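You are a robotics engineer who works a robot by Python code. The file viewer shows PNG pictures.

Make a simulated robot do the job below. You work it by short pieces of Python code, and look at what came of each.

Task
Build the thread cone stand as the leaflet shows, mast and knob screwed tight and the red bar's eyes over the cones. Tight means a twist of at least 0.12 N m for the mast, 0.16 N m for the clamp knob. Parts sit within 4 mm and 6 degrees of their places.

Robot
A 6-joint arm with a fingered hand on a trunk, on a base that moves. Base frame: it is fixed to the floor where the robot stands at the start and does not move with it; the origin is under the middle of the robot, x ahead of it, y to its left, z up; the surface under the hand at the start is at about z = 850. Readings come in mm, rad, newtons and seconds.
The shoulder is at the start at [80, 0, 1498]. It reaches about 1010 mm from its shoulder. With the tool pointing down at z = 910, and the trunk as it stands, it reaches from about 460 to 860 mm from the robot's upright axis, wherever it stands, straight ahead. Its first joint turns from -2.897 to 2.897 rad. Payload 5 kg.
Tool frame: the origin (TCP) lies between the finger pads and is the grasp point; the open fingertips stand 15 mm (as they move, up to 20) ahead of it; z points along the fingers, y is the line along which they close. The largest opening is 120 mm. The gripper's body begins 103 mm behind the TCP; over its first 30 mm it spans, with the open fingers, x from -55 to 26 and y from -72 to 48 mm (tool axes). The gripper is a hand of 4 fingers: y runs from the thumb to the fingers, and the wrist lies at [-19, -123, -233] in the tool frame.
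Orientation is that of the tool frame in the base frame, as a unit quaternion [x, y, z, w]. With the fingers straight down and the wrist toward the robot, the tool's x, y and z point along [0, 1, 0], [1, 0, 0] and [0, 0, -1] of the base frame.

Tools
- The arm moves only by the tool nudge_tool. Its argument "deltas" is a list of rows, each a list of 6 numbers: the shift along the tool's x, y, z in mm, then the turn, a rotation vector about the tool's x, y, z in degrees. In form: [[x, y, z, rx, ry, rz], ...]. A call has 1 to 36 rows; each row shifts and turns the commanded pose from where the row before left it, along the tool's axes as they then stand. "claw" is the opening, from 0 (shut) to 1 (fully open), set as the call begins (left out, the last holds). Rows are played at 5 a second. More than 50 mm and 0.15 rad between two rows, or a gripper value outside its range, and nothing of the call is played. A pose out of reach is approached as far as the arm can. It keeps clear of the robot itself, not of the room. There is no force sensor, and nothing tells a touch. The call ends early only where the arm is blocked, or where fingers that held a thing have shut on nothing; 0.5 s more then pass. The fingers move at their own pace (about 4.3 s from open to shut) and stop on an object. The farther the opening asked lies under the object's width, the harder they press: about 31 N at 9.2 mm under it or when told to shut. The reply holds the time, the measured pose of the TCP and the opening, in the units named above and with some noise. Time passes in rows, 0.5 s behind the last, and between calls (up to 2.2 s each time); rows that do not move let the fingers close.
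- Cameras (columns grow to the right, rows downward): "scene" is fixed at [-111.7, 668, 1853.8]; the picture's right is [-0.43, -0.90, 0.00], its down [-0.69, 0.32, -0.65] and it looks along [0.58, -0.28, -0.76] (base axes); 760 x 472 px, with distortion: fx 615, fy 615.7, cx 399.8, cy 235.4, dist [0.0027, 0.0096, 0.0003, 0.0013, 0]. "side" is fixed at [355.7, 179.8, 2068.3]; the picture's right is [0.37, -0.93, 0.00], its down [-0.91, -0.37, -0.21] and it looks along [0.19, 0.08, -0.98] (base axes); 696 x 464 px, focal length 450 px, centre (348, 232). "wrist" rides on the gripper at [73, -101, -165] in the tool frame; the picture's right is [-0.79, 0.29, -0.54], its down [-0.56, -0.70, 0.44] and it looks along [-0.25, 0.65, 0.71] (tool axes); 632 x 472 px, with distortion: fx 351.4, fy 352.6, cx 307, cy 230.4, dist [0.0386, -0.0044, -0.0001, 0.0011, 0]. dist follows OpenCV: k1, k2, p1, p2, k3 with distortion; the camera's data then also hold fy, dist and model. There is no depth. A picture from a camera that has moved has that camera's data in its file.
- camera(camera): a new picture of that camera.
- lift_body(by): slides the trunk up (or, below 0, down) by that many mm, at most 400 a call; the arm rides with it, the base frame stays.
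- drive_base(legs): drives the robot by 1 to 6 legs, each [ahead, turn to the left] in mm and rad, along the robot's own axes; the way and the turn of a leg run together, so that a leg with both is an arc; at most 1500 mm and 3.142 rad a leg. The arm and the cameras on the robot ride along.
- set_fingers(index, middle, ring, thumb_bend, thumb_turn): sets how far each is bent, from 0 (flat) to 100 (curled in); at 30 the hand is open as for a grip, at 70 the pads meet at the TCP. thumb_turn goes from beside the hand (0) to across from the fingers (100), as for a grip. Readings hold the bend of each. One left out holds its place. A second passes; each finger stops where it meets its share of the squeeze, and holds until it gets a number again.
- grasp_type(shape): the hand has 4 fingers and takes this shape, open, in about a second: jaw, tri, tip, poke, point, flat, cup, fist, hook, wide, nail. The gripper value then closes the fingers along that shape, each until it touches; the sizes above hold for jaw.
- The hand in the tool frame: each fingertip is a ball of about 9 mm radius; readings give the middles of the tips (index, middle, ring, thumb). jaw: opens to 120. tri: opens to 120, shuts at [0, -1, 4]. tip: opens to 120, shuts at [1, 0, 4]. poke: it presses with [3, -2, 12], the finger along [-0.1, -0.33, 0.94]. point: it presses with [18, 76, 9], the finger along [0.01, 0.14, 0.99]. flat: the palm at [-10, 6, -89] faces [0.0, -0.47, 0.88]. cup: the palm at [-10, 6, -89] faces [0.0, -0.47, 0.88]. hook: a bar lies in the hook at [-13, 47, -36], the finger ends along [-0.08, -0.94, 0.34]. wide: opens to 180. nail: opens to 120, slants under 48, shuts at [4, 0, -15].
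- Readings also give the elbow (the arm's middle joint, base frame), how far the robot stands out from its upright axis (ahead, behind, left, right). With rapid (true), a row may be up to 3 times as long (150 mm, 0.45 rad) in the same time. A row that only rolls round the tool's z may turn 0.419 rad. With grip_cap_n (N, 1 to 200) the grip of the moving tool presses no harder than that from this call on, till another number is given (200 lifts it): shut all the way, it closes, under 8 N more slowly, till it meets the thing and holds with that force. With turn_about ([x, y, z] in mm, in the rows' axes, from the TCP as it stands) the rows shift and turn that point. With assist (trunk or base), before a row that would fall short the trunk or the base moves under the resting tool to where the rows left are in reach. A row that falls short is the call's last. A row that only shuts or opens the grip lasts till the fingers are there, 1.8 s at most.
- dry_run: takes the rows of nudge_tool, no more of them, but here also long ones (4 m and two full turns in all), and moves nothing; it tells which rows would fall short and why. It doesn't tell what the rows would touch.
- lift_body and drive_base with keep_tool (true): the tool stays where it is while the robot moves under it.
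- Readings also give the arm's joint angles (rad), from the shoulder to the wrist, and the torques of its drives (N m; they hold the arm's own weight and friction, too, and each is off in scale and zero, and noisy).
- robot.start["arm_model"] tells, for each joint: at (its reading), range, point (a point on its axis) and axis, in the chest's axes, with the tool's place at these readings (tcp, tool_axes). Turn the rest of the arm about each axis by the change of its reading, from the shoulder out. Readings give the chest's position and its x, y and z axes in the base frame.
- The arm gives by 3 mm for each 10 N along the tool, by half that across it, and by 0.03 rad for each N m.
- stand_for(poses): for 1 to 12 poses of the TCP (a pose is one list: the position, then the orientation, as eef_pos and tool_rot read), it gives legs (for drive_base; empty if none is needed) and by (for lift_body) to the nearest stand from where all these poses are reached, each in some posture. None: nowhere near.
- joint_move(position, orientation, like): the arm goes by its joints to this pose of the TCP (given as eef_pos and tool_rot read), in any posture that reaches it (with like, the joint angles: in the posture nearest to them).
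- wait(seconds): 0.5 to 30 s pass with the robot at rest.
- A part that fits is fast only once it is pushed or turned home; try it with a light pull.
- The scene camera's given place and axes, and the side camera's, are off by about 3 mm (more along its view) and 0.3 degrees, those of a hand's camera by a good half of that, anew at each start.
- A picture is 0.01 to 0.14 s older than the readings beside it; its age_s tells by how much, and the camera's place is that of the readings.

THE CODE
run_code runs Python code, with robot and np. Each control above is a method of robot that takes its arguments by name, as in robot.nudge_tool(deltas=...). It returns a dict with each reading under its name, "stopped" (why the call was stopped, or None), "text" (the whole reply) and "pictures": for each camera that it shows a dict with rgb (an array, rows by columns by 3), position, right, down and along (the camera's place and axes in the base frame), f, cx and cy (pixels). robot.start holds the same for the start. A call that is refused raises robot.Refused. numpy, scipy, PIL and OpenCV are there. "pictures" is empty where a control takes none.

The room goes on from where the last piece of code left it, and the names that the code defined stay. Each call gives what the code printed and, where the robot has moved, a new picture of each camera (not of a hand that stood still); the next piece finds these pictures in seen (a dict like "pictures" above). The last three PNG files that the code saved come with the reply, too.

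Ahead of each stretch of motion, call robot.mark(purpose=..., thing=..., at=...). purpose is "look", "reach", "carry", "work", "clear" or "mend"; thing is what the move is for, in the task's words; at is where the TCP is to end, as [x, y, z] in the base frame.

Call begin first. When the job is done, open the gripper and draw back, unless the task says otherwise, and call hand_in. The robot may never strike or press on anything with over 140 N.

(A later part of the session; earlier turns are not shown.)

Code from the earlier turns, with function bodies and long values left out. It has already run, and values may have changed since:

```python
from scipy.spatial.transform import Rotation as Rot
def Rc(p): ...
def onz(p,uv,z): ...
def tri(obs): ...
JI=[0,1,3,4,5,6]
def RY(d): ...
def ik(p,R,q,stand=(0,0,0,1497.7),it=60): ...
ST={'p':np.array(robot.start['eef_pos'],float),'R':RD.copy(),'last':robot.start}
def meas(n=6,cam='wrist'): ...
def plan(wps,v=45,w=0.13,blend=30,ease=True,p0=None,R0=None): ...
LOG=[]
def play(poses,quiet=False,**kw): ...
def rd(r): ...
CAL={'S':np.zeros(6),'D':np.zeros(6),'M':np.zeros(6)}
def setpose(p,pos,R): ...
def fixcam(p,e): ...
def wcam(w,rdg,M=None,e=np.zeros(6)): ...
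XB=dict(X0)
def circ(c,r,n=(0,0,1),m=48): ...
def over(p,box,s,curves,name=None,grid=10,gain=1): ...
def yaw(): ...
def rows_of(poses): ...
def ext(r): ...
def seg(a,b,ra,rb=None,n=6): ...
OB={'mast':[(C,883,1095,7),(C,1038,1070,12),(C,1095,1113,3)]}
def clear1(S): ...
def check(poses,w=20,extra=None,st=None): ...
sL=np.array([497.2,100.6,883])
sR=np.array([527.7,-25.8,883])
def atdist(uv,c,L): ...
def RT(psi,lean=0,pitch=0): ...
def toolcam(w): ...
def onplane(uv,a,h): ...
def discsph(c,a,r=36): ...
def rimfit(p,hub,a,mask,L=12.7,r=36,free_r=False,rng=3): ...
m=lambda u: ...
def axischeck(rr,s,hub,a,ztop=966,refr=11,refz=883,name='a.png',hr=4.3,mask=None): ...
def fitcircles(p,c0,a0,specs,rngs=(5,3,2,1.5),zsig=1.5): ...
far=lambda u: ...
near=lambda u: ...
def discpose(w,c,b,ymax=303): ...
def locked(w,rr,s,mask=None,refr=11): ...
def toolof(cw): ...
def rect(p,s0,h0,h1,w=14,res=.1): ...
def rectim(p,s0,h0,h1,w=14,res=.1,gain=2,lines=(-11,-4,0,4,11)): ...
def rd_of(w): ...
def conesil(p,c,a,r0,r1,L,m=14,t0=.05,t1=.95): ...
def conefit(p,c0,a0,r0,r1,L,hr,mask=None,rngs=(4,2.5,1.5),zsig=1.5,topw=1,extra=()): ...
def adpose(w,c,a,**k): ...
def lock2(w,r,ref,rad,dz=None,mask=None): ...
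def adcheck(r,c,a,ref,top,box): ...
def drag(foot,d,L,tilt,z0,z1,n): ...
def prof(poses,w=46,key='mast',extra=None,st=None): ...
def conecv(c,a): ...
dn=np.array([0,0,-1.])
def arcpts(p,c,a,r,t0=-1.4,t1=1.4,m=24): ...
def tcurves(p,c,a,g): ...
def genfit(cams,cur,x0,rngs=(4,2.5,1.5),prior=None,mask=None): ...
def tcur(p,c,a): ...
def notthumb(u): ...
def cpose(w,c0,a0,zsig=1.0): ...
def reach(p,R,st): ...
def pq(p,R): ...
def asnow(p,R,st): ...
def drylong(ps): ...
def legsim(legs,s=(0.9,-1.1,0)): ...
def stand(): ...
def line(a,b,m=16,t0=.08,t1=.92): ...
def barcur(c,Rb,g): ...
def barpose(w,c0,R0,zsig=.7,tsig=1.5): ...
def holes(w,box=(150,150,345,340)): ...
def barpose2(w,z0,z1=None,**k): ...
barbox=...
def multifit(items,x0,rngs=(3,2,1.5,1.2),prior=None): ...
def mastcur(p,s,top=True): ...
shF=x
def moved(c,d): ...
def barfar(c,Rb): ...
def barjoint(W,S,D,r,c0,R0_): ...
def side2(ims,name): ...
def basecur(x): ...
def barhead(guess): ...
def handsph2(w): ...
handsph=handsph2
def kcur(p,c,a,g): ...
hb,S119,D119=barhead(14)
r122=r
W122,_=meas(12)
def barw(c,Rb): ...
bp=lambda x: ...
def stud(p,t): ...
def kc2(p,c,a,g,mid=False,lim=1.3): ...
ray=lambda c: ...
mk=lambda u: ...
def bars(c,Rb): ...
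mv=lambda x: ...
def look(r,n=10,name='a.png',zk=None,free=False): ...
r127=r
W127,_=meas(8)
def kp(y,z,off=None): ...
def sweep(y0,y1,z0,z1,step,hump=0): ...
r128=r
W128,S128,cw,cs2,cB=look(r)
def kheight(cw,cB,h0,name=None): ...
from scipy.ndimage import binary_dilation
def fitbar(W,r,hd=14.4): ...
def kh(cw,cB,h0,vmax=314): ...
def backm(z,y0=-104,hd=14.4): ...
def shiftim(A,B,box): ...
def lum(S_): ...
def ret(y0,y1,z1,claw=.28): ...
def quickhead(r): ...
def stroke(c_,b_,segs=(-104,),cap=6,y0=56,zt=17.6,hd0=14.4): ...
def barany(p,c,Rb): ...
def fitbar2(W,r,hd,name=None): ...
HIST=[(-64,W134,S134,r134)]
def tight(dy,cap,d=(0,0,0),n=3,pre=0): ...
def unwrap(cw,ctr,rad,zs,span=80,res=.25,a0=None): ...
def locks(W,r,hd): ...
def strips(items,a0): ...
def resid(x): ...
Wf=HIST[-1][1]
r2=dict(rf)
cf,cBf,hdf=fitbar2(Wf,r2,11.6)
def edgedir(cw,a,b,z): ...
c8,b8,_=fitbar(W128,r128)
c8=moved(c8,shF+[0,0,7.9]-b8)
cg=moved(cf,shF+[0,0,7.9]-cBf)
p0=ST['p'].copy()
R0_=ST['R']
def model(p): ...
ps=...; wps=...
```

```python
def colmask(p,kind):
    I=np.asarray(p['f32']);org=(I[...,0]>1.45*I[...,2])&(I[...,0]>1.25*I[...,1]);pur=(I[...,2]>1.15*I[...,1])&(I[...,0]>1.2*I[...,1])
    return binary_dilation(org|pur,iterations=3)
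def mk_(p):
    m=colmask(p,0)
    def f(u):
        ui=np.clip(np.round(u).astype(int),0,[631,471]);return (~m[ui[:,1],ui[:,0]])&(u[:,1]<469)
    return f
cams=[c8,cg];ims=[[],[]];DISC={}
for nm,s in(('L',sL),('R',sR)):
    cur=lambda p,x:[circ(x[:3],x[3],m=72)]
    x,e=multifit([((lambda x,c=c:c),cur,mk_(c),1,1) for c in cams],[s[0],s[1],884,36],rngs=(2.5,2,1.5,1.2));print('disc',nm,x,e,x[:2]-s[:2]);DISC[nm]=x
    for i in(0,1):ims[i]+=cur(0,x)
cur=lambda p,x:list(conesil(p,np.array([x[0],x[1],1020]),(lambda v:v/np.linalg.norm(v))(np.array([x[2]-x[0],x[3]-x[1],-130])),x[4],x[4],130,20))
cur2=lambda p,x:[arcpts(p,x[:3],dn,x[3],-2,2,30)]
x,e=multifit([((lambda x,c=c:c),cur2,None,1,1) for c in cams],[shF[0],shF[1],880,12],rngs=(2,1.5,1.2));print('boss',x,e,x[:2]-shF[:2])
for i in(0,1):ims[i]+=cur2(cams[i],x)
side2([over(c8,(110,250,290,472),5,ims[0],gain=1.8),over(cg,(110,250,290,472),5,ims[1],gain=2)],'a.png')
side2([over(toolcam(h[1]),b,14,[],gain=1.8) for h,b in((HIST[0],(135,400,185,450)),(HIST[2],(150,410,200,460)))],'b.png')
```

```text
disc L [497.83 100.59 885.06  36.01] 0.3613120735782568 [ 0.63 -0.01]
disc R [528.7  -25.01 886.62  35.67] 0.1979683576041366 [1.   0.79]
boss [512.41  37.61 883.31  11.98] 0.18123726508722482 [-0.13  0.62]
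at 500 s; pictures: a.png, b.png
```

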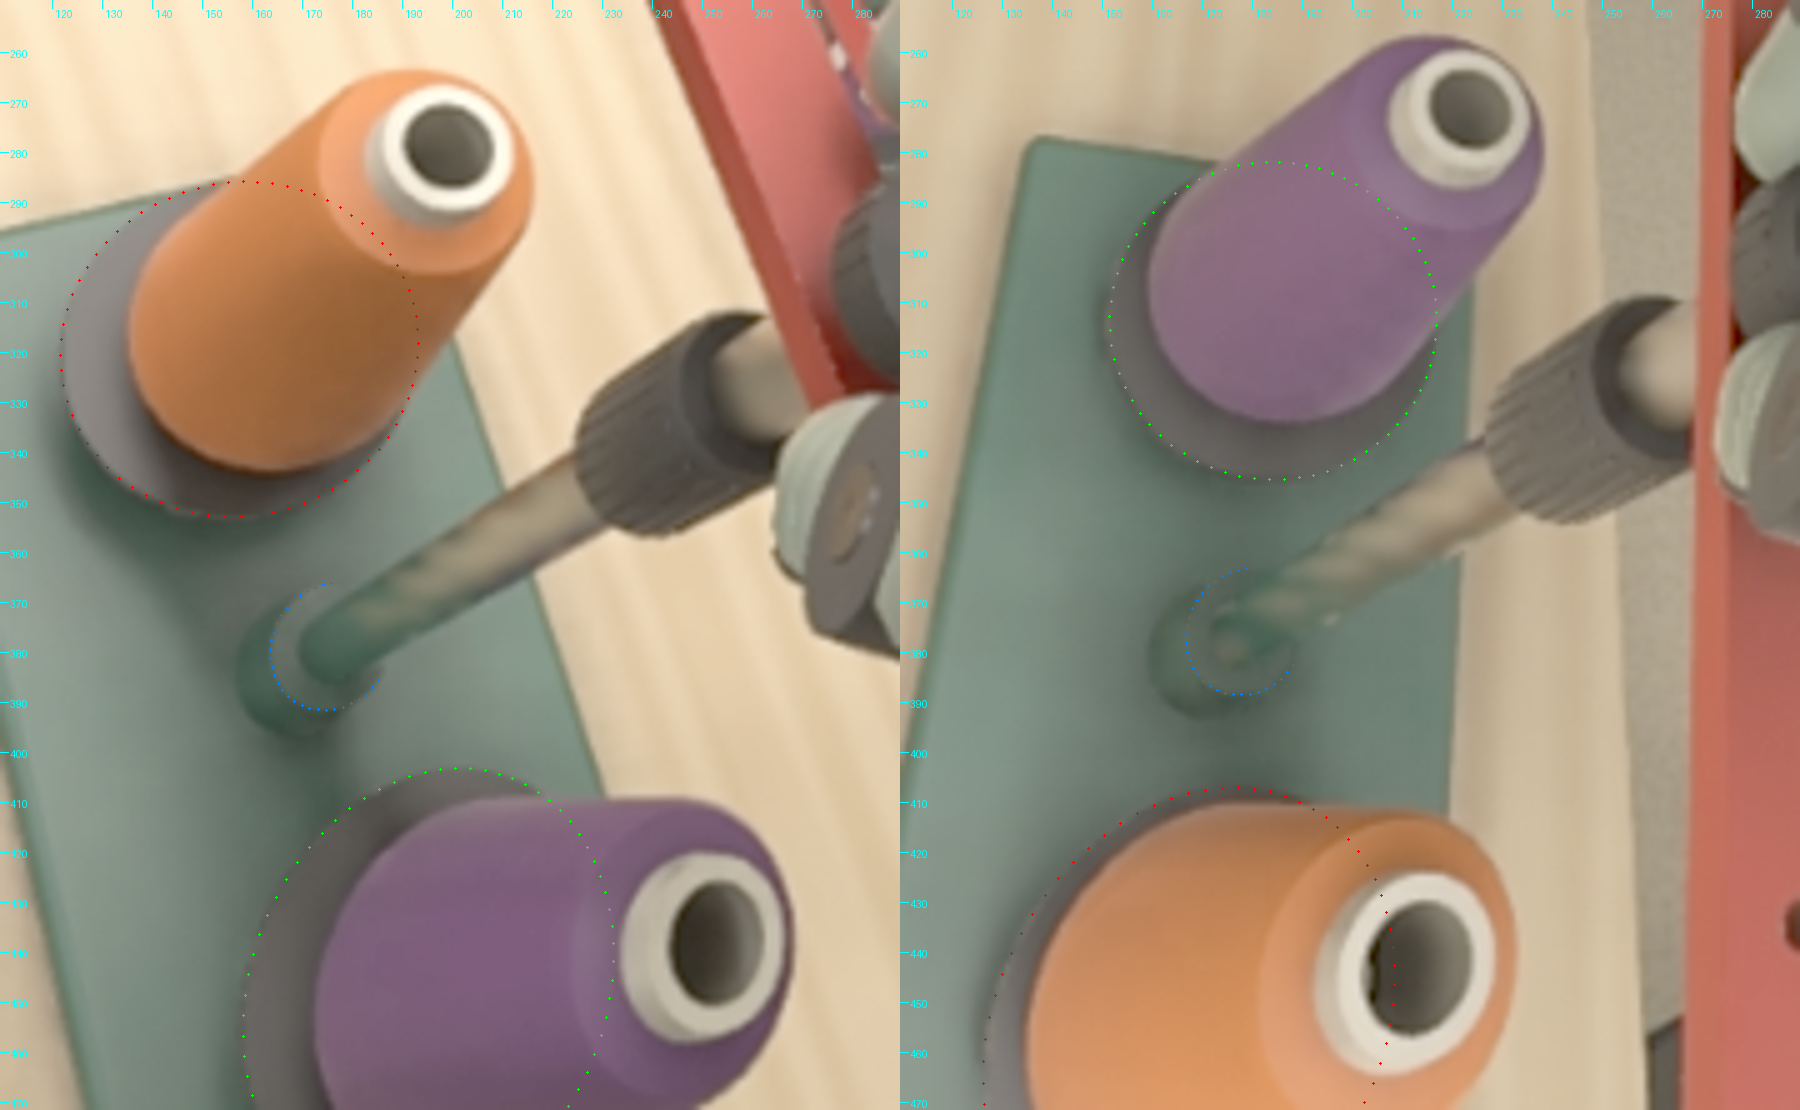

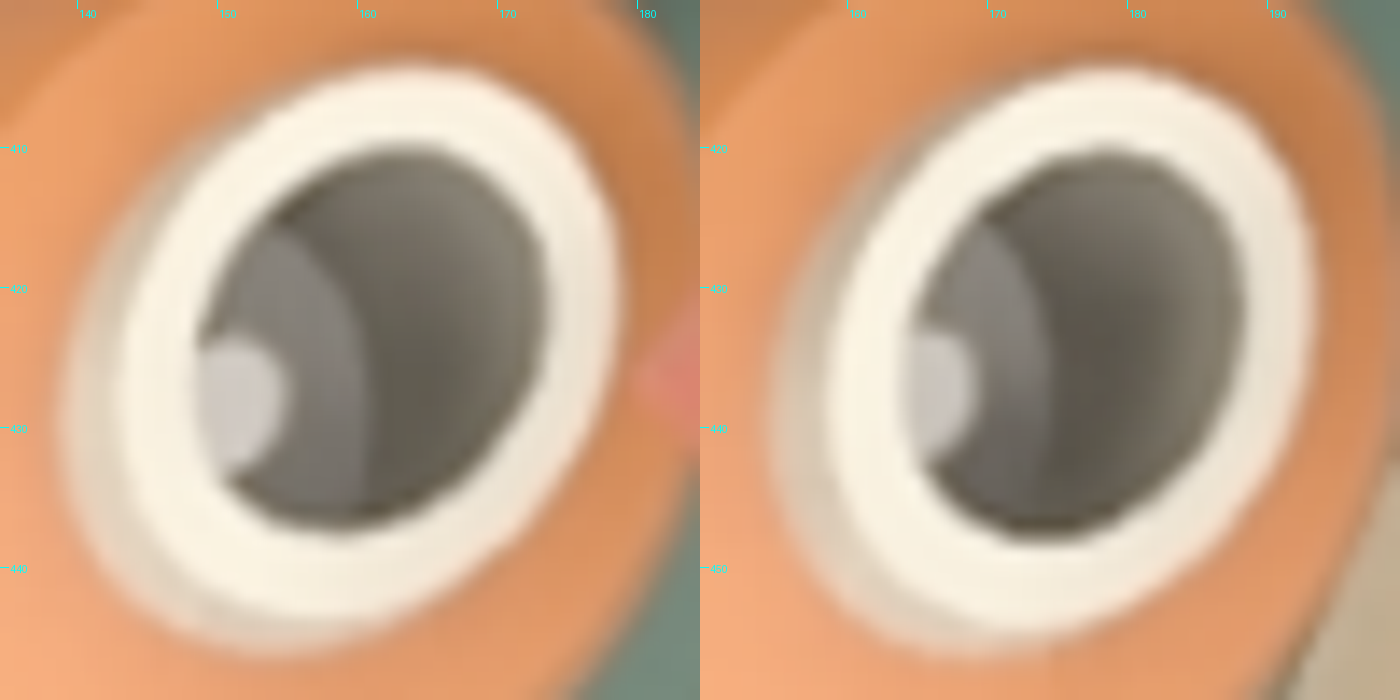

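```python
print(OB)
for l in LOG:
    x=l[2]
    if 285<x['clock']<350: print(x['clock'],x['shape'],np.round(l[0],1),round(np.degrees(np.arctan2(l[1][1,1],l[1][0,1]))),np.round(l[1][:,2],2),x['gripper_width'],[x['fingertips'][k] for k in(0,1,3)],np.round(ext(x)[:3],1))
cs=fixcam(S119,CAL['S']);cd=fixcam(D119,CAL['D'])
CT={'L':np.array([500.78,99.6,999.]),'R':np.array([531.27,-26.85,999.3])}
def conec(p,t): return [circ(t,7.8),arcpts(p,t+98*dn,dn,30.05,-1.3,1.3)]+list(conesil(p,t+14*dn,dn,20.55,30.05,84,12))
cvs=lambda p:conec(p,CT['L'])+conec(p,CT['R'])+[circ(DISC[k][:3],35.8) for k in 'LR']+[circ([512.41,37.61,883.3],12)]+barbox(shF+[0,0,7.9],RY(14.3))
side2([over(cs,(495,150,605,280),8,cvs(cs),gain=1.6),over(cd,(375,255,485,325),10,cvs(cd),gain=1.5)],'a.png')
```

```text
{'mast': [(array([512.45,  37.4 , 883.  ]), 883, 1093, 7), (array([512.45,  37.4 , 883.  ]), 1036, 1068, 12), (array([512.45,  37.4 , 883.  ]), 1093, 1111, 3)], 'coneL': [(array([497.2, 100.6, 883. ]), 888, 937, 30), (array([497.2, 100.6, 883. ]), 937, 962, 26), (array([497.2, 100.6, 883. ]), 962, 989, 22), (array([497.2, 100.6, 883. ]), 989, 1000, 11)], 'coneR': [(array([527.7, -25.8, 883. ]), 888, 937, 30), (array([527.7, -25.8, 883. ]), 937, 962, 26), (array([527.7, -25.8, 883. ]), 962, 989, 22), (array([527.7, -25.8, 883. ]), 989, 1000, 11)], 'bar': [(array([ 529.78,  -32.92, 1092.92]), 1093, 1101, 12), (array([ 526.91,  -21.26, 1092.92]), 1093, 1101, 12), (array([ 524.03,   -9.61, 1092.92]), 1093, 1101, 12), (array([ 521.16,    2.04, 1092.92]), 1093, 1101, 12), (array([ 518.29,   13.69, 1092.92]), 1093, 1101, 12), (array([ 515.42,   25.34, 1092.92]), 1093, 1101, 12), (array([ 512.54,   36.99, 1092.92]), 1093, 1101, 12), (array([ 509.67,   48.64, 1092.92]), 1093, 1101, 12), (array([ 506.8 ,   60.29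, 1092.92]), 1093, 1101, 12), (array([ 503.93,   71.94, 1092.92]), 1093, 1101, 12), (array([ 501.05,   83.6 , 1092.92]), 1093, 1101, 12), (array([ 498.18,   95.25, 1092.92]), 1093, 1101, 12), (array([ 495.31,  106.9 , 1092.92]), 1093, 1101, 12)]}
288.3 tri [832.6  29.  944.1] 24 [ 0.09 -0.15 -0.98] 57.8 [[10.6, 39.0, 4.6], [-10.9, 39.2, 4.5], [-0.9, -39.9, 3.2]] [-0.1  0.2 -0.2]
290.0 tri [830.5  31.  944.1] 24 [ 0.09 -0.15 -0.98] 34.1 [[11.3, 22.7, 4.7], [-10.9, 26.6, 4.3], [0.6, -29.2, 2.9]] [-0.1 -0.  -0.1]
293.6 tri [ 497.3  104.7 1075.3] 27 [ 0.09 -0.16 -0.98] 31.9 [[11.2, 22.1, 4.8], [-12.2, 25.1, 5.5], [0.6, -29.2, 2.9]] [-0.4  0.  -0.5]
295.4 tri [499.2 106.9 989.7] 27 [ 0.06 -0.14 -0.99] 31.8 [[11.2, 21.0, 5.5], [-11.1, 25.2, 4.3], [-0.5, -28.4, 3.1]] [ 0.5  0.2 -1.1]
296.2 tri [499.2 106.9 984.9] 27 [ 0.06 -0.14 -0.99] 31.8 [[11.2, 21.0, 5.5], [-11.1, 25.2, 4.3], [-0.5, -28.4, 3.1]] [-0.2 -0.1 -0.3]
296.9 tri [499.2 106.9 980.1] 27 [ 0.06 -0.14 -0.99] 32.1 [[11.2, 21.0, 5.5], [-11.1, 25.2, 4.3], [0.6, -28.9, 2.6]] [-0.3  0.1 -0.3]
297.6 tri [499.2 106.9 975.3] 27 [ 0.06 -0.14 -0.99] 32.6 [[11.2, 21.0, 5.5], [-11.3, 25.6, 4.2], [0.6, -28.9, 2.6]] [-0.1  0.7  6.1]
299.7 tri [ 499.   116.4 1058.3] 27 [ 0.06 -0.14 -0.99] 60.2 [[10.7, 38.4, 4.8], [-11.3, 39.3, 5.0], [-0.4, -40.8, 2.6]] [-0.3 -0.3 -0. ]
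310.8 tri [ 300.2  648.4 1056. ] 59 [ 0.13 -0.08 -0.99] 60.2 [[10.7, 38.4, 4.8], [-11.3, 39.3, 5.0], [-0.4, -40.8, 2.6]] [ 0.  -0.2  0.2]
313.5 tri [ 560.   886.4 1064. ] 62 [ 0.12  0.11 -0.99] 55.4 [[10.6, 37.6, 5.1], [-11.0, 37.2, 3.8], [0.2, -36.7, 2.8]] [0.3 0.2 0.1]
316.4 tri [565.1 889.2 943.7] 62 [ 0.12  0.11 -0.99] 55.4 [[10.6, 37.6, 5.1], [-11.0, 37.2, 3.8], [0.2, -36.7, 2.8]] [ 0.3  0.4 -0.2]
317.9 tri [565.8 891.1 942.2] 62 [ 0.12  0.11 -0.99] 32.8 [[11.5, 25.4, 5.7], [-11.7, 27.0, 5.1], [0.0, -27.3, 3.6]] [-1.2 -1.1  1.1]
324.3 tri [ 528.3  -23.  1075.8] 5 [ 0.18 -0.05 -0.98] 33.0 [[12.9, 23.1, 4.0], [-11.4, 26.0, 3.8], [-1.5, -27.3, 2.8]] [ 0.1  0.1 -0.9]
326.8 tri [530.6 -21.9 979. ] 5 [ 0.15 -0.05 -0.99] 32.1 [[10.8, 23.8, 5.5], [-11.4, 26.0, 3.8], [0.1, -26.8, 4.4]] [0.2 1.3 6.5]
328.8 tri [ 531.   -28.5 1057. ] 5 [ 0.15 -0.05 -0.99] 55.1 [[10.8, 37.0, 5.0], [-12.6, 35.6, 4.1], [0.2, -38.2, 3.5]] [-0.6  0.7  0.3]
334.2 tri [617.2 752.2 902.5] 16 [ 0.03  0.01 -1.  ] 30.4 [[10.6, 25.3, 5.0], [-11.3, 23.7, 5.1], [-0.4, -25.4, 3.2]] [-0.   0.5 -0.4]
335.4 tri [624.8 752.1 868.3] 16 [ 0.03  0.01 -1.  ] 30.4 [[10.6, 25.3, 5.0], [-11.3, 23.7, 5.1], [-0.4, -25.4, 3.2]] [ 0.4  0.4 -0.5]
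335.9 tri [624.8 752.1 867. ] 16 [ 0.03  0.01 -1.  ] 30.4 [[10.6, 25.3, 5.0], [-11.3, 23.7, 5.1], [-0.4, -25.4, 3.2]] [ 0.3  0.2 -0.9]
336.4 tri [624.8 752.1 865.7] 16 [ 0.03  0.01 -1.  ] 30.5 [[10.6, 25.3, 5.0], [-11.3, 23.7, 5.1], [-0.8, -25.1, 4.3]] [0.4 0.2 0.3]
336.6 tri [624.8 752.1 864.4] 16 [ 0.03  0.01 -1.  ] 30.5 [[10.6, 25.3, 5.0], [-11.3, 23.7, 5.1], [-0.8, -25.1, 4.3]] [-0.9 -0.6  2.5]
338.1 tri [623.7 751.8 865.7] 16 [ 0.03  0.01 -1.  ] 10.1 [[11.1, 14.1, 4.6], [-11.1, 14.1, 6.0], [-0.1, -16.6, 3.9]] [0.7 0.5 1.6]
339.4 tri [616.5 749.5 895.7] 16 [ 0.03  0.01 -1.  ] 0.2 [[10.5, 6.1, 5.3], [-11.3, 6.0, 4.5], [-0.1, -8.5, 2.6]] [-0.2  0.1 -0.3]
341.7 tri [622.  749.3 866.2] 16 [ 0.05  0.01 -1.  ] 18.2 [[11.5, 18.9, 4.3], [-11.0, 18.6, 4.8], [-0.3, -19.9, 4.7]] [ 0.7  0.5 -0.3]
343.5 tri [621.2 749.1 856.2] 16 [ 0.05  0.01 -1.  ] 10.7 [[11.3, 13.2, 5.4], [-11.4, 13.1, 4.0], [-0.5, -16.5, 2.4]] [-2.1 -0.7 13.8]
345.6 tri [578.4 735.4 931.2] 16 [-0. -0. -1.] 23.6 [[10.8, 21.5, 5.4], [-11.2, 21.3, 4.6], [-0.4, -21.7, 3.0]] [ 0.2  0.3 -0.3]
at 500 s; pictures: a.png
```

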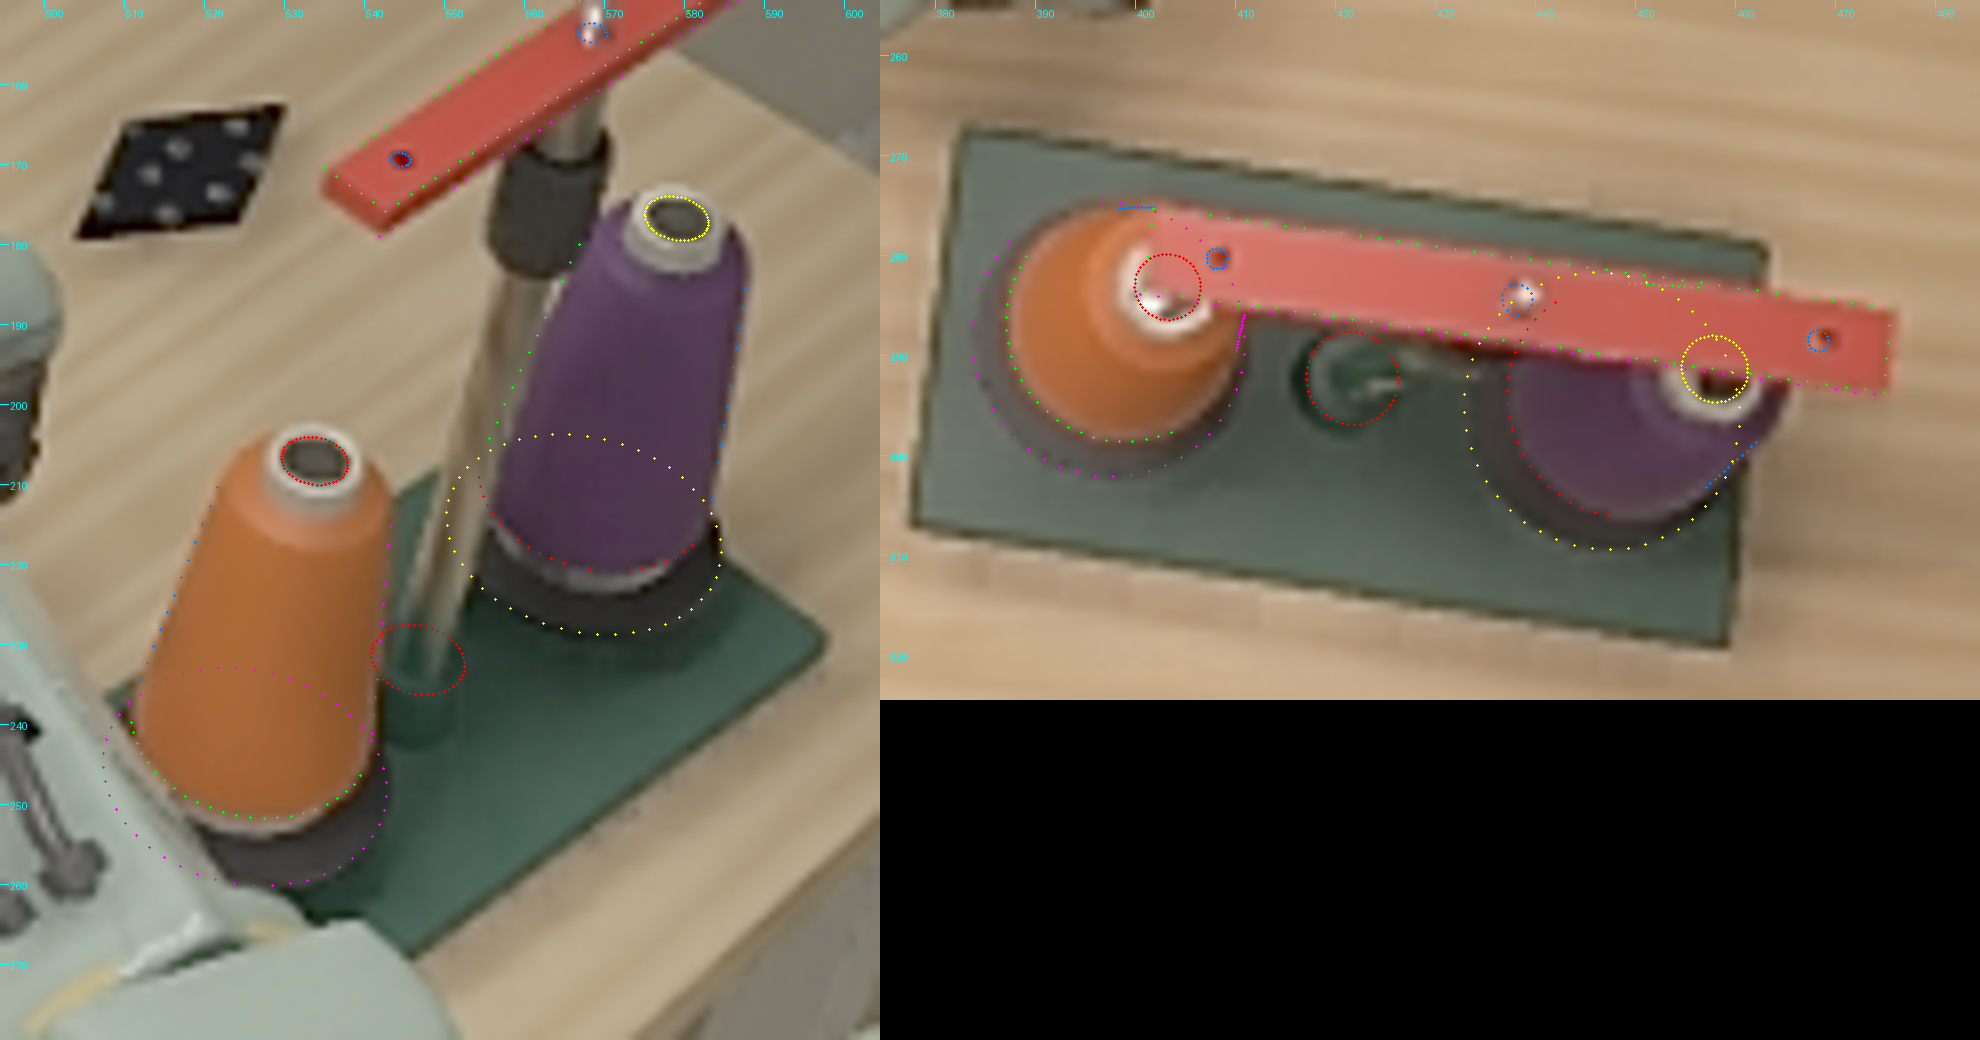

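```python
for h,uv in((HIST[0],(150.6,428.3)),(HIST[2],(165.2,437.7))):
    c=wcam(h[1],rd(h[3]))
    x,e=multifit([(lambda x:moved(c,np.r_[x,0]),lambda p,x:[circ(CT['L'],7.8)],None,1,1)],[-1,0],rngs=(4,3,2,1.2));c=moved(c,np.r_[x,0])
    print(x,[np.round(onz(c,uv,z)-CT['L'],2) for z in(960,963,966)])
# joint fit
VIEWS=[(W128,r128,14.4),(W122,r122,14.4),(W127,r127,14.4),(HIST[0][1],HIST[0][3],12.7),(HIST[3][1],HIST[3][3],11.8),(Wf,r2,11.55)]
CV=[]
for W_,r_,h_ in VIEWS:
    c,b,_=fitbar2(W_,r_,h_);CV.append(moved(c,shF+[0,0,7.9]-b))
def camx(i,x):
    e=x[16+6*i:22+6*i];c=CV[i];return setpose(c,c['position']+e[:3],Rot.from_rotvec(np.radians(e[3:])).as_matrix()@Rc(c))
def bmask(c):
    I=np.asarray(c['f32']);gr=(I[...,1]>1.08*I[...,0]);wood=(I[...,0]>1.1*I[...,1])&(I[...,0]<1.45*I[...,1])&(I[...,1]>1.15*I[...,2])&(I[...,0]>90)
    m=binary_dilation(gr,iterations=4)&binary_dilation(wood,iterations=4)
    return lambda u:m[np.clip(np.round(u[:,1]).astype(int),0,471),np.clip(np.round(u[:,0]).astype(int),0,631)]&(u[:,1]<468)
def cmask(c):
    I=np.asarray(c['f32']);org=(I[...,0]>1.7*I[...,2])&(I[...,0]>1.4*I[...,1])&(I[...,1]>1.25*I[...,2]);pur=(I[...,2]>1.15*I[...,1])&(I[...,0]>1.2*I[...,1])
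    red=(I[...,0]>1.6*I[...,1])&(I[...,1]<1.2*I[...,2])&(I[...,0]>1.6*I[...,2])
    m=binary_dilation(org|pur,iterations=2)
    return lambda u:m[np.clip(np.round(u[:,1]).astype(int),0,471),np.clip(np.round(u[:,0]).astype(int),0,631)]&(u[:,1]<468)
def plate(p,x):
    ex,ey=RY(x[2])[:,0],RY(x[2])[:,1];c=np.array([x[0],x[1],0]);out=[];v=p['position']-c
    for a,b,h,l in((ex,ey,x[3],x[4]),(ey,ex,x[4],x[3])):
        for s in(1,-1):
            z=852.5 if s*(v@a)>h else 861.5
            out.append(line(c+s*h*a-(l-6)*b+[0,0,z],c+s*h*a+(l-6)*b+[0,0,z],30))
    return out
def cones(p,x): return sum([[arcpts(p,np.r_[t,x[10]],dn,x[11],-1.3,1.3)]+list(conesil(p,np.r_[t,985],dn,x[12],x[11],985-x[10],12)) for t in(x[5:7],x[7:9])],[])
tops=lambda p,x:[circ(np.r_[t,x[9]],7.8,m=24) for t in(x[5:7],x[7:9])]
mastc=lambda p,x:list(conesil(p,np.r_[x[13:15],1025],dn,x[15],x[15],120,12))+[arcpts(p,np.r_[x[13:15],883],dn,12,-1.8,1.8,16)]
inim=lambda u:(u[:,1]<468)
items=[]
for i,c in enumerate(CV):
    f=lambda x,i=i:camx(i,x)
    items+=[(f,plate,bmask(c),1,1),(f,cones,cmask(c),1,1),(f,tops,inim,1,1),(f,mastc,inim,.7,.7)]
x0=np.r_[512.45,37.4,13.75,109,54,CT['L'][:2],CT['R'][:2],999.1,901,30.05,20.55,512.45,37.4,6,np.zeros(6*len(CV))]
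xj,e=multifit(items,x0,rngs=(3,2,1.3),prior=lambda x:(x[16:].reshape(-1,6)/[1,1,1,.4,.4,.4]).ravel())
print(xj[:16],e);ex=RY(xj[2])[:2,0]
for nm,ref in(('plate',xj[:2]),('mast',xj[13:15])):
    a=xj[5:7]-ref-65*ex;b=xj[7:9]-ref+65*ex;print(nm,a,np.linalg.norm(a),b,np.linalg.norm(b))
```

```text
[0.27 0.45] [array([ -1.51,  -1.98, -39.  ]), array([ -1.22,  -1.34, -36.  ]), array([ -0.94,  -0.7 , -33.  ])]
[-1.3   0.84] [array([ -2.51,  -1.68, -39.  ]), array([ -1.98,  -1.12, -36.  ]), array([ -1.44,  -0.56, -33.  ])]
heading-base 0.66 e 0.1 [-0.38 -0.21  0.54] TCP-bar [ 0.18 -0.99 17.66]
heading-base 0.52 e 0.16 [-0.57 -0.17  0.32] TCP-bar [ 0.77  0.07 54.68]
heading-base 0.47 e 0.16 [ 1.31 -0.03  1.44] TCP-bar [-0.61  1.03 18.16]
heading-base -1.13 e 0.13 [1.73 0.94 1.67] TCP-bar [-2.23  0.96 14.03]
heading-base -2.02 e 0.15 [ 2.07 -0.76  0.05] TCP-bar [-1.37  2.76 15.25]
heading-base -2.32 e 0.16 [ 0.33 -0.21 -0.36] TCP-bar [-0.83  2.81 14.96]
[513.03  37.76  13.79 109.02  54.16 501.12  99.66 531.48 -26.69 999.27 901.4   29.98  20.75 512.74  37.66   6.78] 0.12754276159671413
plate [ 3.58 -1.23] 3.7829393507801465 [ 2.96 -1.32] 3.245855838964487
mast [ 3.86 -1.12] 4.024096004817985 [ 3.25 -1.22] 3.470939941727407
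at 500 s; pictures: none, as the robot has not moved
```

```python
CT={'L':np.r_[xj[5:7],999.2],'R':np.r_[xj[7:9],999.2]};ctr=(xj[:2]+xj[13:15])/2
NOM={'L':ctr+65*ex,'R':ctr-65*ex};print(NOM,{k:NOM[k]-CT[k][:2] for k in 'LR'})
for k in 'LR':OB['cone'+k]=[(CT[k],z,z+7,30-(z-901)*.11) for z in np.arange(901,985,7)]+[(CT[k],985,1000,12)]
OB['mast']=OB['mast'][:2]+[(shF,1101,1120,13)];OB['bar']=[(shF+RY(11.55)@[a,0,0],1093,1101,12) for a in np.linspace(-72,72,13)]
q00=np.array(ST['last']['joint angles']);st=stand();H=handsph(56)
for k in 'LR':
    for lean in(-30,-40,-50):
        for ps_ in(-105,-90,-75,-60,-45):
            R=RT(ps_,lean,0);p=np.r_[CT[k][:2],974]-R@[0,0,4];q,e,pts=ik(p,R,q00,st)
            a=clear1(np.c_[H[:,:3]@R.T+p,H[:,3]]);b=clear1(seg(pts[2],pts[4],70,50,10))
            print(k,lean,ps_,round(e,1),np.round(q[JI],2),{n:round(float(a[n])) for n in('mast','bar','coneL','coneR')},round(min(b.values())))
```

```text
{'L': array([497.39, 100.84]), 'R': array([528.37, -25.42])} {'L': array([-3.72,  1.17]), 'R': array([-3.11,  1.27])}
L -30 -105 0.0 [ 0.75  0.06  1.68 -0.7  -1.33  1.85] {'mast': 10, 'bar': 17, 'coneL': 4, 'coneR': 61} 126
L -30 -90 0.0 [ 0.85 -0.01  1.75 -0.54 -1.13  1.54] {'mast': 0, 'bar': 19, 'coneL': 4, 'coneR': 55} 127
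L -30 -75 0.0 [ 0.98 -0.04  1.79 -0.27 -0.98  1.13] {'mast': -12, 'bar': 18, 'coneL': 4, 'coneR': 48} 128
L -30 -60 0.0 [ 1.1  -0.02  1.77  0.07 -0.94  0.67] {'mast': -9, 'bar': 9, 'coneL': 4, 'coneR': 39} 130
L -30 -45 0.0 [ 1.21  0.03  1.71  0.38 -1.02  0.24] {'mast': -12, 'bar': -3, 'coneL': 4, 'coneR': 37} 132
L -40 -105 0.0 [ 0.75 -0.02  1.69 -0.77 -1.16  2.02] {'mast': 11, 'bar': 37, 'coneL': 4, 'coneR': 62} 142
L -40 -90 0.0 [ 0.88 -0.08  1.76 -0.55 -0.92  1.66] {'mast': 5, 'bar': 39, 'coneL': 4, 'coneR': 57} 143
L -40 -75 0.0 [ 1.03 -0.1   1.77 -0.15 -0.77  1.14] {'mast': -8, 'bar': 36, 'coneL': 4, 'coneR': 49} 145
L -40 -60 0.0 [ 1.18 -0.06  1.73  0.31 -0.8   0.56] {'mast': -11, 'bar': 28, 'coneL': 4, 'coneR': 37} 146
L -40 -45 0.0 [ 1.29  0.03  1.64  0.62 -0.97  0.12] {'mast': -12, 'bar': 15, 'coneL': 4, 'coneR': 32} 148
L -50 -105 0.0 [ 0.74 -0.08  1.66 -0.9  -0.98  2.25] {'mast': 12, 'bar': 56, 'coneL': 4, 'coneR': 63} 160
L -50 -90 0.0 [ 0.9  -0.14  1.72 -0.61 -0.69  1.83] {'mast': 7, 'bar': 58, 'coneL': 4, 'coneR': 59} 161
L -50 -75 0.0 [ 1.09 -0.14  1.72  0.02 -0.55  1.08] {'mast': -2, 'bar': 52, 'coneL': 4, 'coneR': 49} 163
L -50 -60 0.0 [ 1.25 -0.08  1.66  0.61 -0.69  0.37] {'mast': -12, 'bar': 45, 'coneL': 4, 'coneR': 36} 165
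L -50 -45 0.0 [ 1.36  0.03  1.54  0.88 -0.94 -0.01] {'mast': -12, 'bar': 34, 'coneL': 4, 'coneR': 29} 167
R -30 -105 0.0 [ 1.    0.23  1.45 -0.61 -1.14  1.67] {'mast': -21, 'bar': -5, 'coneL': 43, 'coneR': 4} 39
R -30 -90 0.0 [ 1.1   0.19  1.52 -0.38 -0.98  1.31] {'mast': -12, 'bar': 6, 'coneL': 45, 'coneR': 4} 64
R -30 -75 0.0 [ 1.21  0.19  1.52 -0.07 -0.9   0.87] {'mast': 3, 'bar': 15, 'coneL': 53, 'coneR': 4} 91
R -30 -60 0.0 [ 1.3   0.23  1.46  0.25 -0.92  0.41] {'mast': 15, 'bar': 14, 'coneL': 61, 'coneR': 4} 107
R -30 -45 0.0 [ 1.38  0.31  1.35  0.51 -1.01  0.02] {'mast': 22, 'bar': 14, 'coneL': 68, 'coneR': 4} 123
R -40 -105 0.0 [ 1.02  0.15  1.48 -0.65 -0.95  1.81] {'mast': -18, 'bar': 12, 'coneL': 37, 'coneR': 4} 48
R -40 -90 0.0 [ 1.14  0.12  1.53 -0.33 -0.78  1.36] {'mast': -5, 'bar': 25, 'coneL': 42, 'coneR': 4} 79
R -40 -75 0.0 [ 1.26  0.14  1.5   0.12 -0.73  0.8 ] {'mast': 7, 'bar': 34, 'coneL': 53, 'coneR': 4} 112
R -40 -60 0.0 [ 1.37  0.21  1.41  0.5  -0.83  0.29] {'mast': 15, 'bar': 33, 'coneL': 62, 'coneR': 4} 130
R -40 -45 0.0 [ 1.44  0.32  1.25  0.75 -0.99 -0.08] {'mast': 22, 'bar': 33, 'coneL': 68, 'coneR': 4} 144
R -50 -105 0.0 [ 1.03  0.09  1.47 -0.74 -0.75  2.01] {'mast': -17, 'bar': 26, 'coneL': 31, 'coneR': 4} 66
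R -50 -90 0.0 [ 1.17  0.07  1.49 -0.27 -0.55  1.42] {'mast': -2, 'bar': 45, 'coneL': 40, 'coneR': 4} 100
R -50 -75 0.0 [ 1.31  0.11  1.45  0.38 -0.57  0.65] {'mast': 9, 'bar': 54, 'coneL': 54, 'coneR': 4} 134
R -50 -60 0.0 [ 1.42  0.2   1.33  0.79 -0.76  0.12] {'mast': 15, 'bar': 53, 'coneL': 62, 'coneR': 4} 155
R -50 -45 0.0 [ 1.49  0.34  1.12  0.99 -0.98 -0.21] {'mast': 22, 'bar': 52, 'coneL': 68, 'coneR': 4} 162
at 500 s; pictures: none, as the robot has not moved
```

```python
print(ST['p'],ST['p']+[2.7,.6,1.7]);ST['p']=np.array([511.9,39.6,1116.2])
RL=RT(-108,-34,0);RR=RT(-58,-35,0);GO=np.array([-.3,1.0,4.2])
def gpose(k,R,f=.2): return np.r_[CT[k][:2]+f*(NOM[k]-CT[k][:2]),971]-R@GO
gL=gpose('L',RL);preL=gL-42*RL[:,2]+[-4,0,0]
p0=ST['p'].copy();R0_=ST['R']
rel=[(p0+[0,0,z],R0_) for z in(.2,.8,2.5,8)]
wps=[(p0+[-6,0,42],RT(-101,-3,1)),(p0+[-85,20,30],RT(-104,-22,0)),(np.array([425,105,1075.]),RL),(preL,RL)]
ps=rel+plan(wps,v=32,w=.12,blend=30,p0=rel[-1][0],R0=R0_)
check(ps[4:],59);prof(ps,59,'bar');prof(ps,59,'mast');prof(ps,59,'coneL');print(robot.dry_run(deltas=rows_of(ps+[(gL,RL)]))['text'][:300])
pin=plan([(gL,RL)],v=12,p0=preL,R0=RL);prof(pin,59,'coneL');prof(pin,59,'mast');print(gL,preL)
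```

```text
[ 509.06   39.08 1113.7 ] [ 511.76   39.68 1115.4 ]
n 11 ik 0.0 [ 0.72 -0.02  0.    1.83 -0.74 -1.39  1.91] {'mast': (18.7, 0), 'coneL': (23.8, 10), 'coneR': (85.3, 10), 'bar': (21.5, 0), 'leaflet': (201.1, 10), 'wall': (241.7, 0)}
bar [(1, 173), (1, 173), (3, 174), (9, 177), (21, 185), (39, 198), (39, 215), (44, 233), (46, 242), (39, 233), (42, 223), (48, 208), (52, 186), (47, 171), (45, 165)]
mast [(15, 194), (15, 194), (15, 196), (15, 199), (18, 207), (30, 221), (35, 238), (50, 256), (60, 265), (63, 263), (66, 262), (60, 253), (44, 236), (37, 224), (34, 220)]
coneL [(103, 264), (103, 264), (105, 265), (111, 268), (123, 274), (141, 285), (140, 298), (139, 316), (132, 326), (112, 318), (91, 301), (69, 280), (44, 254), (30, 236), (23, 229)]
every row is in reach
fingertips at the last pose, as now bent (base frame): [[506.0, 83.0, 979.0], [488.0, 89.0, 965.0], [433.0, 129.0, 1022.0], [505.0, 118.0, 972.0]]
coneL [(19, 224), (12, 214), (8, 204), (7, 194), (5, 190)]
mast [(31, 216), (25, 209), (19, 202), (13, 196), (11, 194)]
[498.68 101.5  974.65] [ 472.35  108.76 1009.47]
at 500 s; pictures: scene, wrist, side
```

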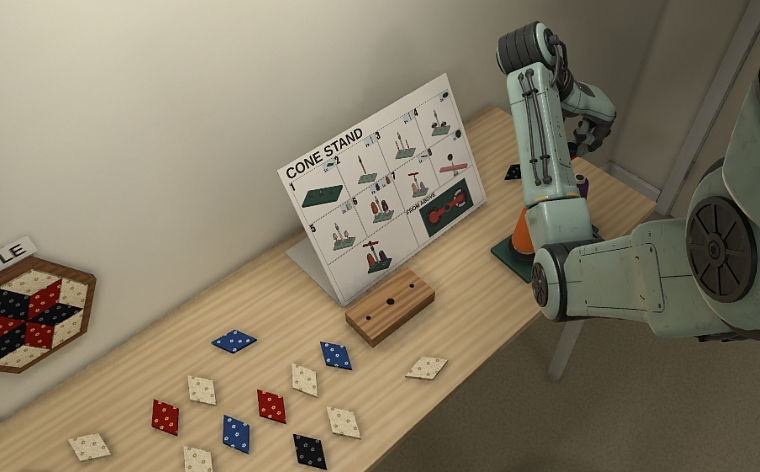

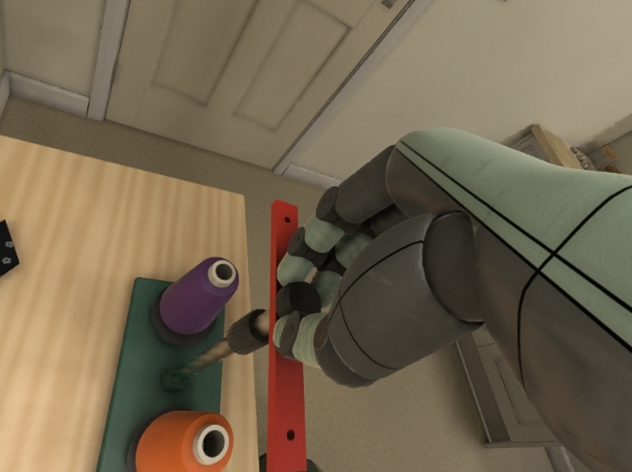

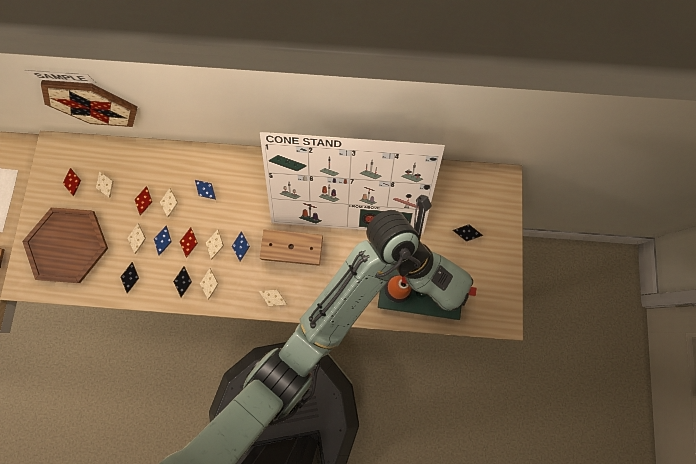

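```python
pu=p0+[-8,1,36]
robot.mark(purpose='clear',thing='clamp knob',at=pu.tolist())
r=play(rel+[(p0+[-1,0,22],RT(-101,-.5,1.5)),(pu,RT(-101,-3,1))],claw=.49,grip_cap_n=10);print(ext(r))
if not r['stopped'] and r['gripper_width']>45:
    Wu,_=meas(8);ru=r;fitbar2(Wu,r,11.6)
    robot.mark(purpose='mend',thing='orange cone',at=gL.tolist())
    ps=plan(wps[1:],v=32,w=.12,blend=30);check(ps,59)
    r=play(ps+[ps[-1]]);print(ext(r));r140=r
    W140,_=meas(12);cw=wcam(W140,rd(r))
    def conec(p,t): return [circ(t,7.8),arcpts(p,t+97.8*dn,dn,30,-1.3,1.3)]+list(conesil(p,t+14.2*dn,dn,20.75,30,83.6,12))
    over(cw,(130,180,430,472),4,conec(cw,CT['L'])+conec(cw,CT['R'])+plate(cw,xj)+mastc(cw,xj),'a.png',gain=1.5)
```

```text
t 502.8 stop None pos [504.2, 38.7, 1154.1] err [ 0.3 -1.9  1.9] rerr [0.39 0.22 0.01] w 58.5
  tips [[12.7, 39.0, 4.7], [-10.7, 38.1, 5.1], [-33.3, -8.4, -64.6], [-0.1, -39.9, 2.9]] bend [50.0, 51.0, 95.0, 50.0, 100.0]
  q [0.88, 0.48, 0.0, 1.728, -0.709, -1.96, 1.101] tq [-0.24, 21.91, 0.62, 8.81, -0.71, 0.81, 0.3] chest [-62.8, 287.4, 1554.8] elbow [219.0, 259.0, 1213.9]
[-0.28 -0.73 -0.24 -0.02 -0.12  0.13]
heading-base -1.51 e 0.15 [ 2.71 -0.46  0.19] TCP-bar [-9.81  2.76 52.41]
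n 10 ik 0.0 [ 0.72 -0.02  0.    1.83 -0.74 -1.39  1.9 ] {'mast': (28.1, 0), 'coneL': (23.8, 9), 'coneR': (85.3, 9), 'bar': (36.4, 1), 'leaflet': (201.1, 9), 'wall': (269.5, 0)}
t 505.7 stop None pos [473.0, 110.9, 1011.4] err [0.65 2.14 1.93] rerr [ 0.42  0.   -0.29] w 58.6
  tips [[12.7, 39.0, 4.7], [-10.7, 38.1, 5.1], [-33.3, -8.4, -64.6], [-0.1, -39.9, 2.9]] bend [50.0, 51.0, 95.0, 50.0, 100.0]
  q [0.721, -0.014, 0.0, 1.834, -0.735, -1.401, 1.906] tq [-0.06, 12.2, 0.63, 10.37, -0.99, 0.86, 0.18] chest [-62.8, 288.0, 1555.9] elbow [35.9, 323.2, 1147.8]
[ 0.15 -0.83 -0.17 -0.05 -0.11  0.08]
at 506 s; pictures: scene, wrist, side, a.png
```

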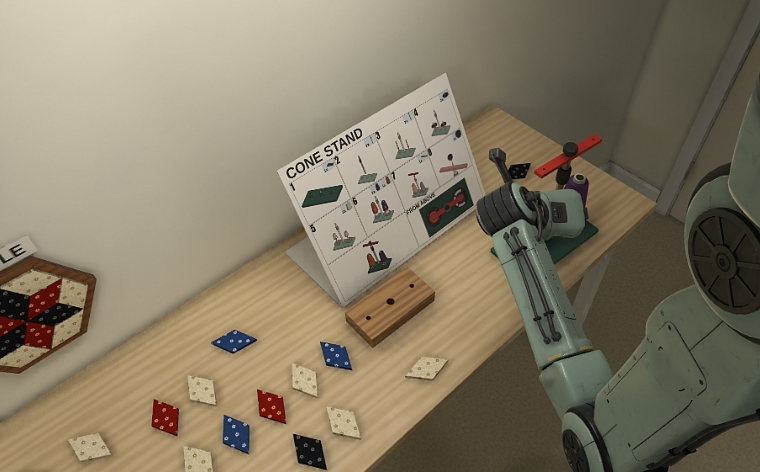

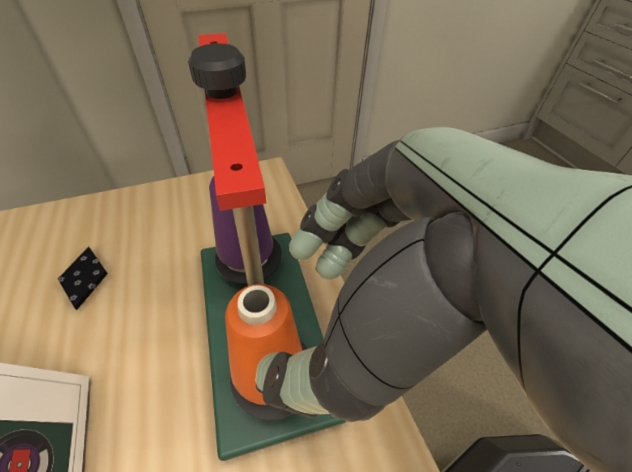

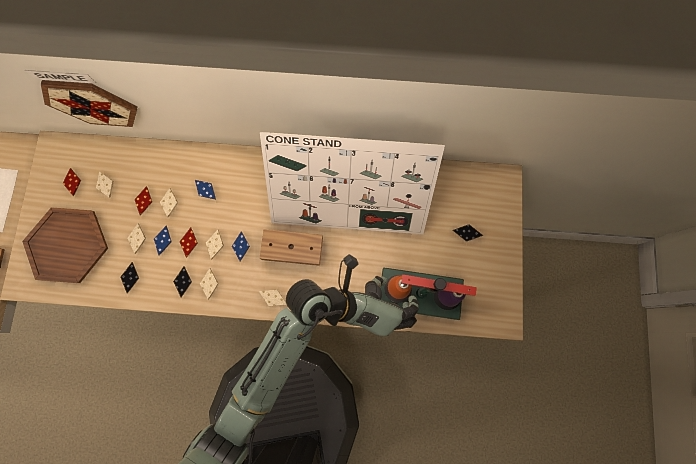

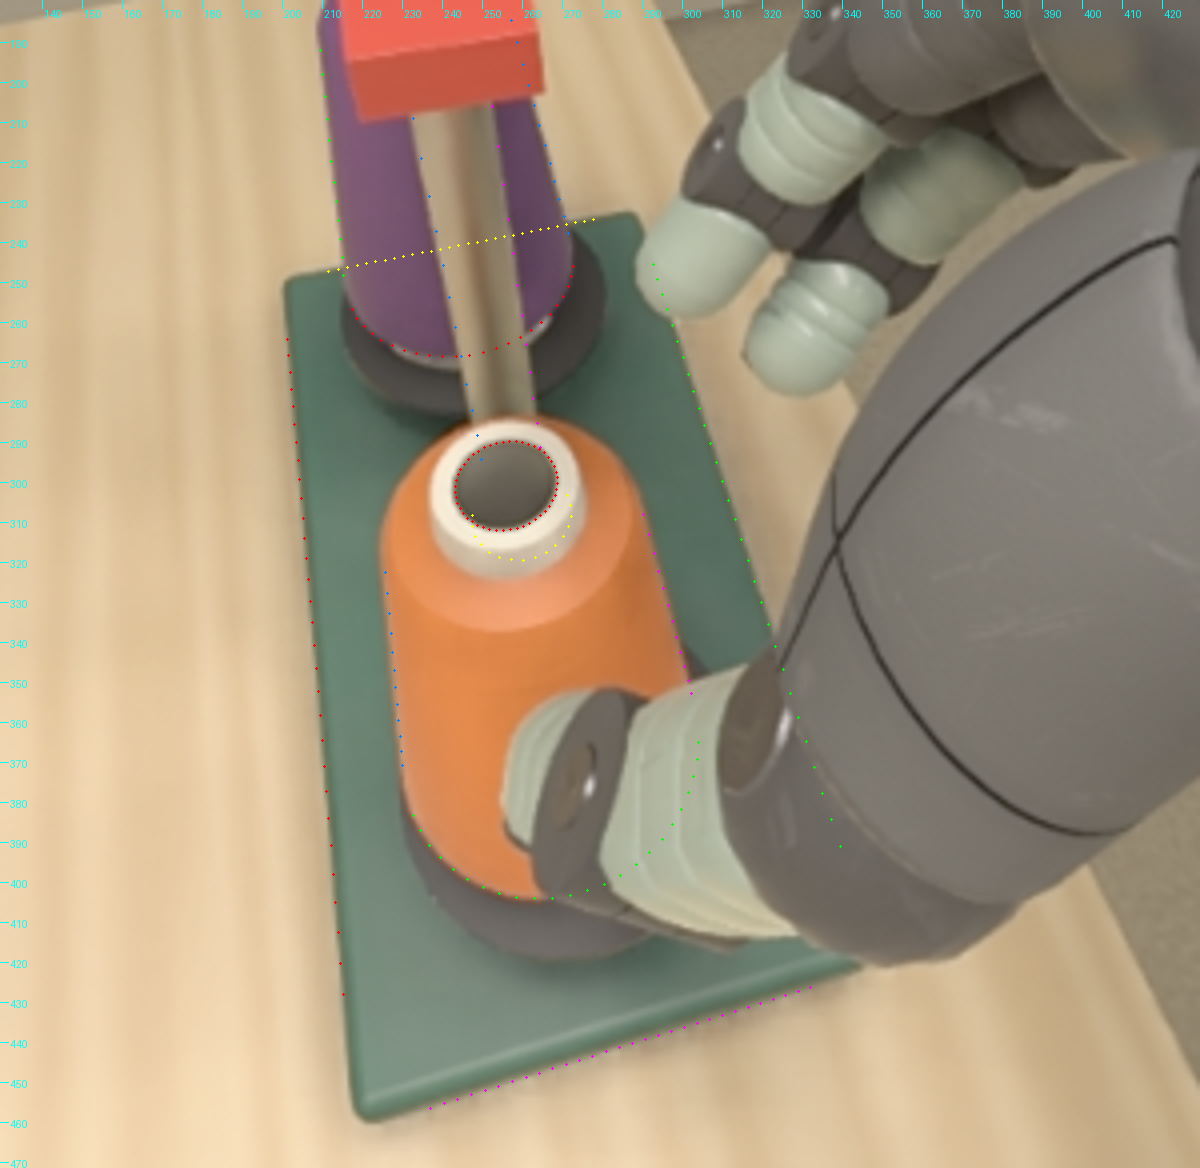

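```python
def lockc(W,r,k):
    c=wcam(W,rd(r));f=lambda x:moved(c,x)
    x,e=multifit([(f,lambda p,x:conec(p,CT[k])[:1],None,1,1),(f,lambda p,x:conec(p,CT[k])[1:],cmask(c),.7,1),(f,lambda p,x:plate(p,xj),bmask(c),.4,1)],[0,0,0],rngs=(4,3,2,1.3),prior=lambda x:x/1.)
    c=f(x);print('lock',x,round(e,2),'TCP',toolof(c)[0],'minus cmd',toolof(c)[0]-ST['p']);return c
cw=lockc(W140,r140,'L');ST['p']=toolof(cw)[0].copy()
over(cw,(170,20,290,220),5,[],'b.png',gain=1.6)
pin=plan([(gL,RL)],v=12);r=play(pin+[pin[-1]]);print(ext(r));r141=r
W141,_=meas(12);cw=lockc(W141,r,'L');c141=cw
over(cw,(170,180,430,472),4,conec(cw,CT['L'])+plate(cw,xj)+[circ(DISC['L'][:3],36)],'a.png',gain=1.5)
```

```text
lock [-0.13 -0.16 -0.79] 0.14 TCP [ 472.87  110.74 1010.61] minus cmd [0.52 1.98 1.14]
t 507.0 stop None pos [498.6, 100.2, 976.6] err [-0.08 -1.3   1.95] rerr [ 0.42  0.   -0.29] w 58.6
  tips [[12.7, 39.0, 4.7], [-10.7, 38.1, 5.1], [-33.3, -8.4, -64.6], [-0.1, -39.9, 2.9]] bend [50.0, 51.0, 95.0, 50.0, 100.0]
  q [0.737, 0.045, 0.0, 1.663, -0.745, -1.309, 1.97] tq [0.51, 13.31, 0.65, 10.09, -0.94, 0.86, 0.25] chest [-62.7, 287.9, 1555.9] elbow [61.9, 319.3, 1151.6]
[-0.67  0.48  1.24 -0.09 -0.02  0.07]
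lock [ 0.47  0.1  -1.09] 0.16 TCP [499.07 100.3  975.51] minus cmd [ 0.39 -1.2   0.86]
at 507 s; pictures: scene, wrist, side, b.png, a.png
```

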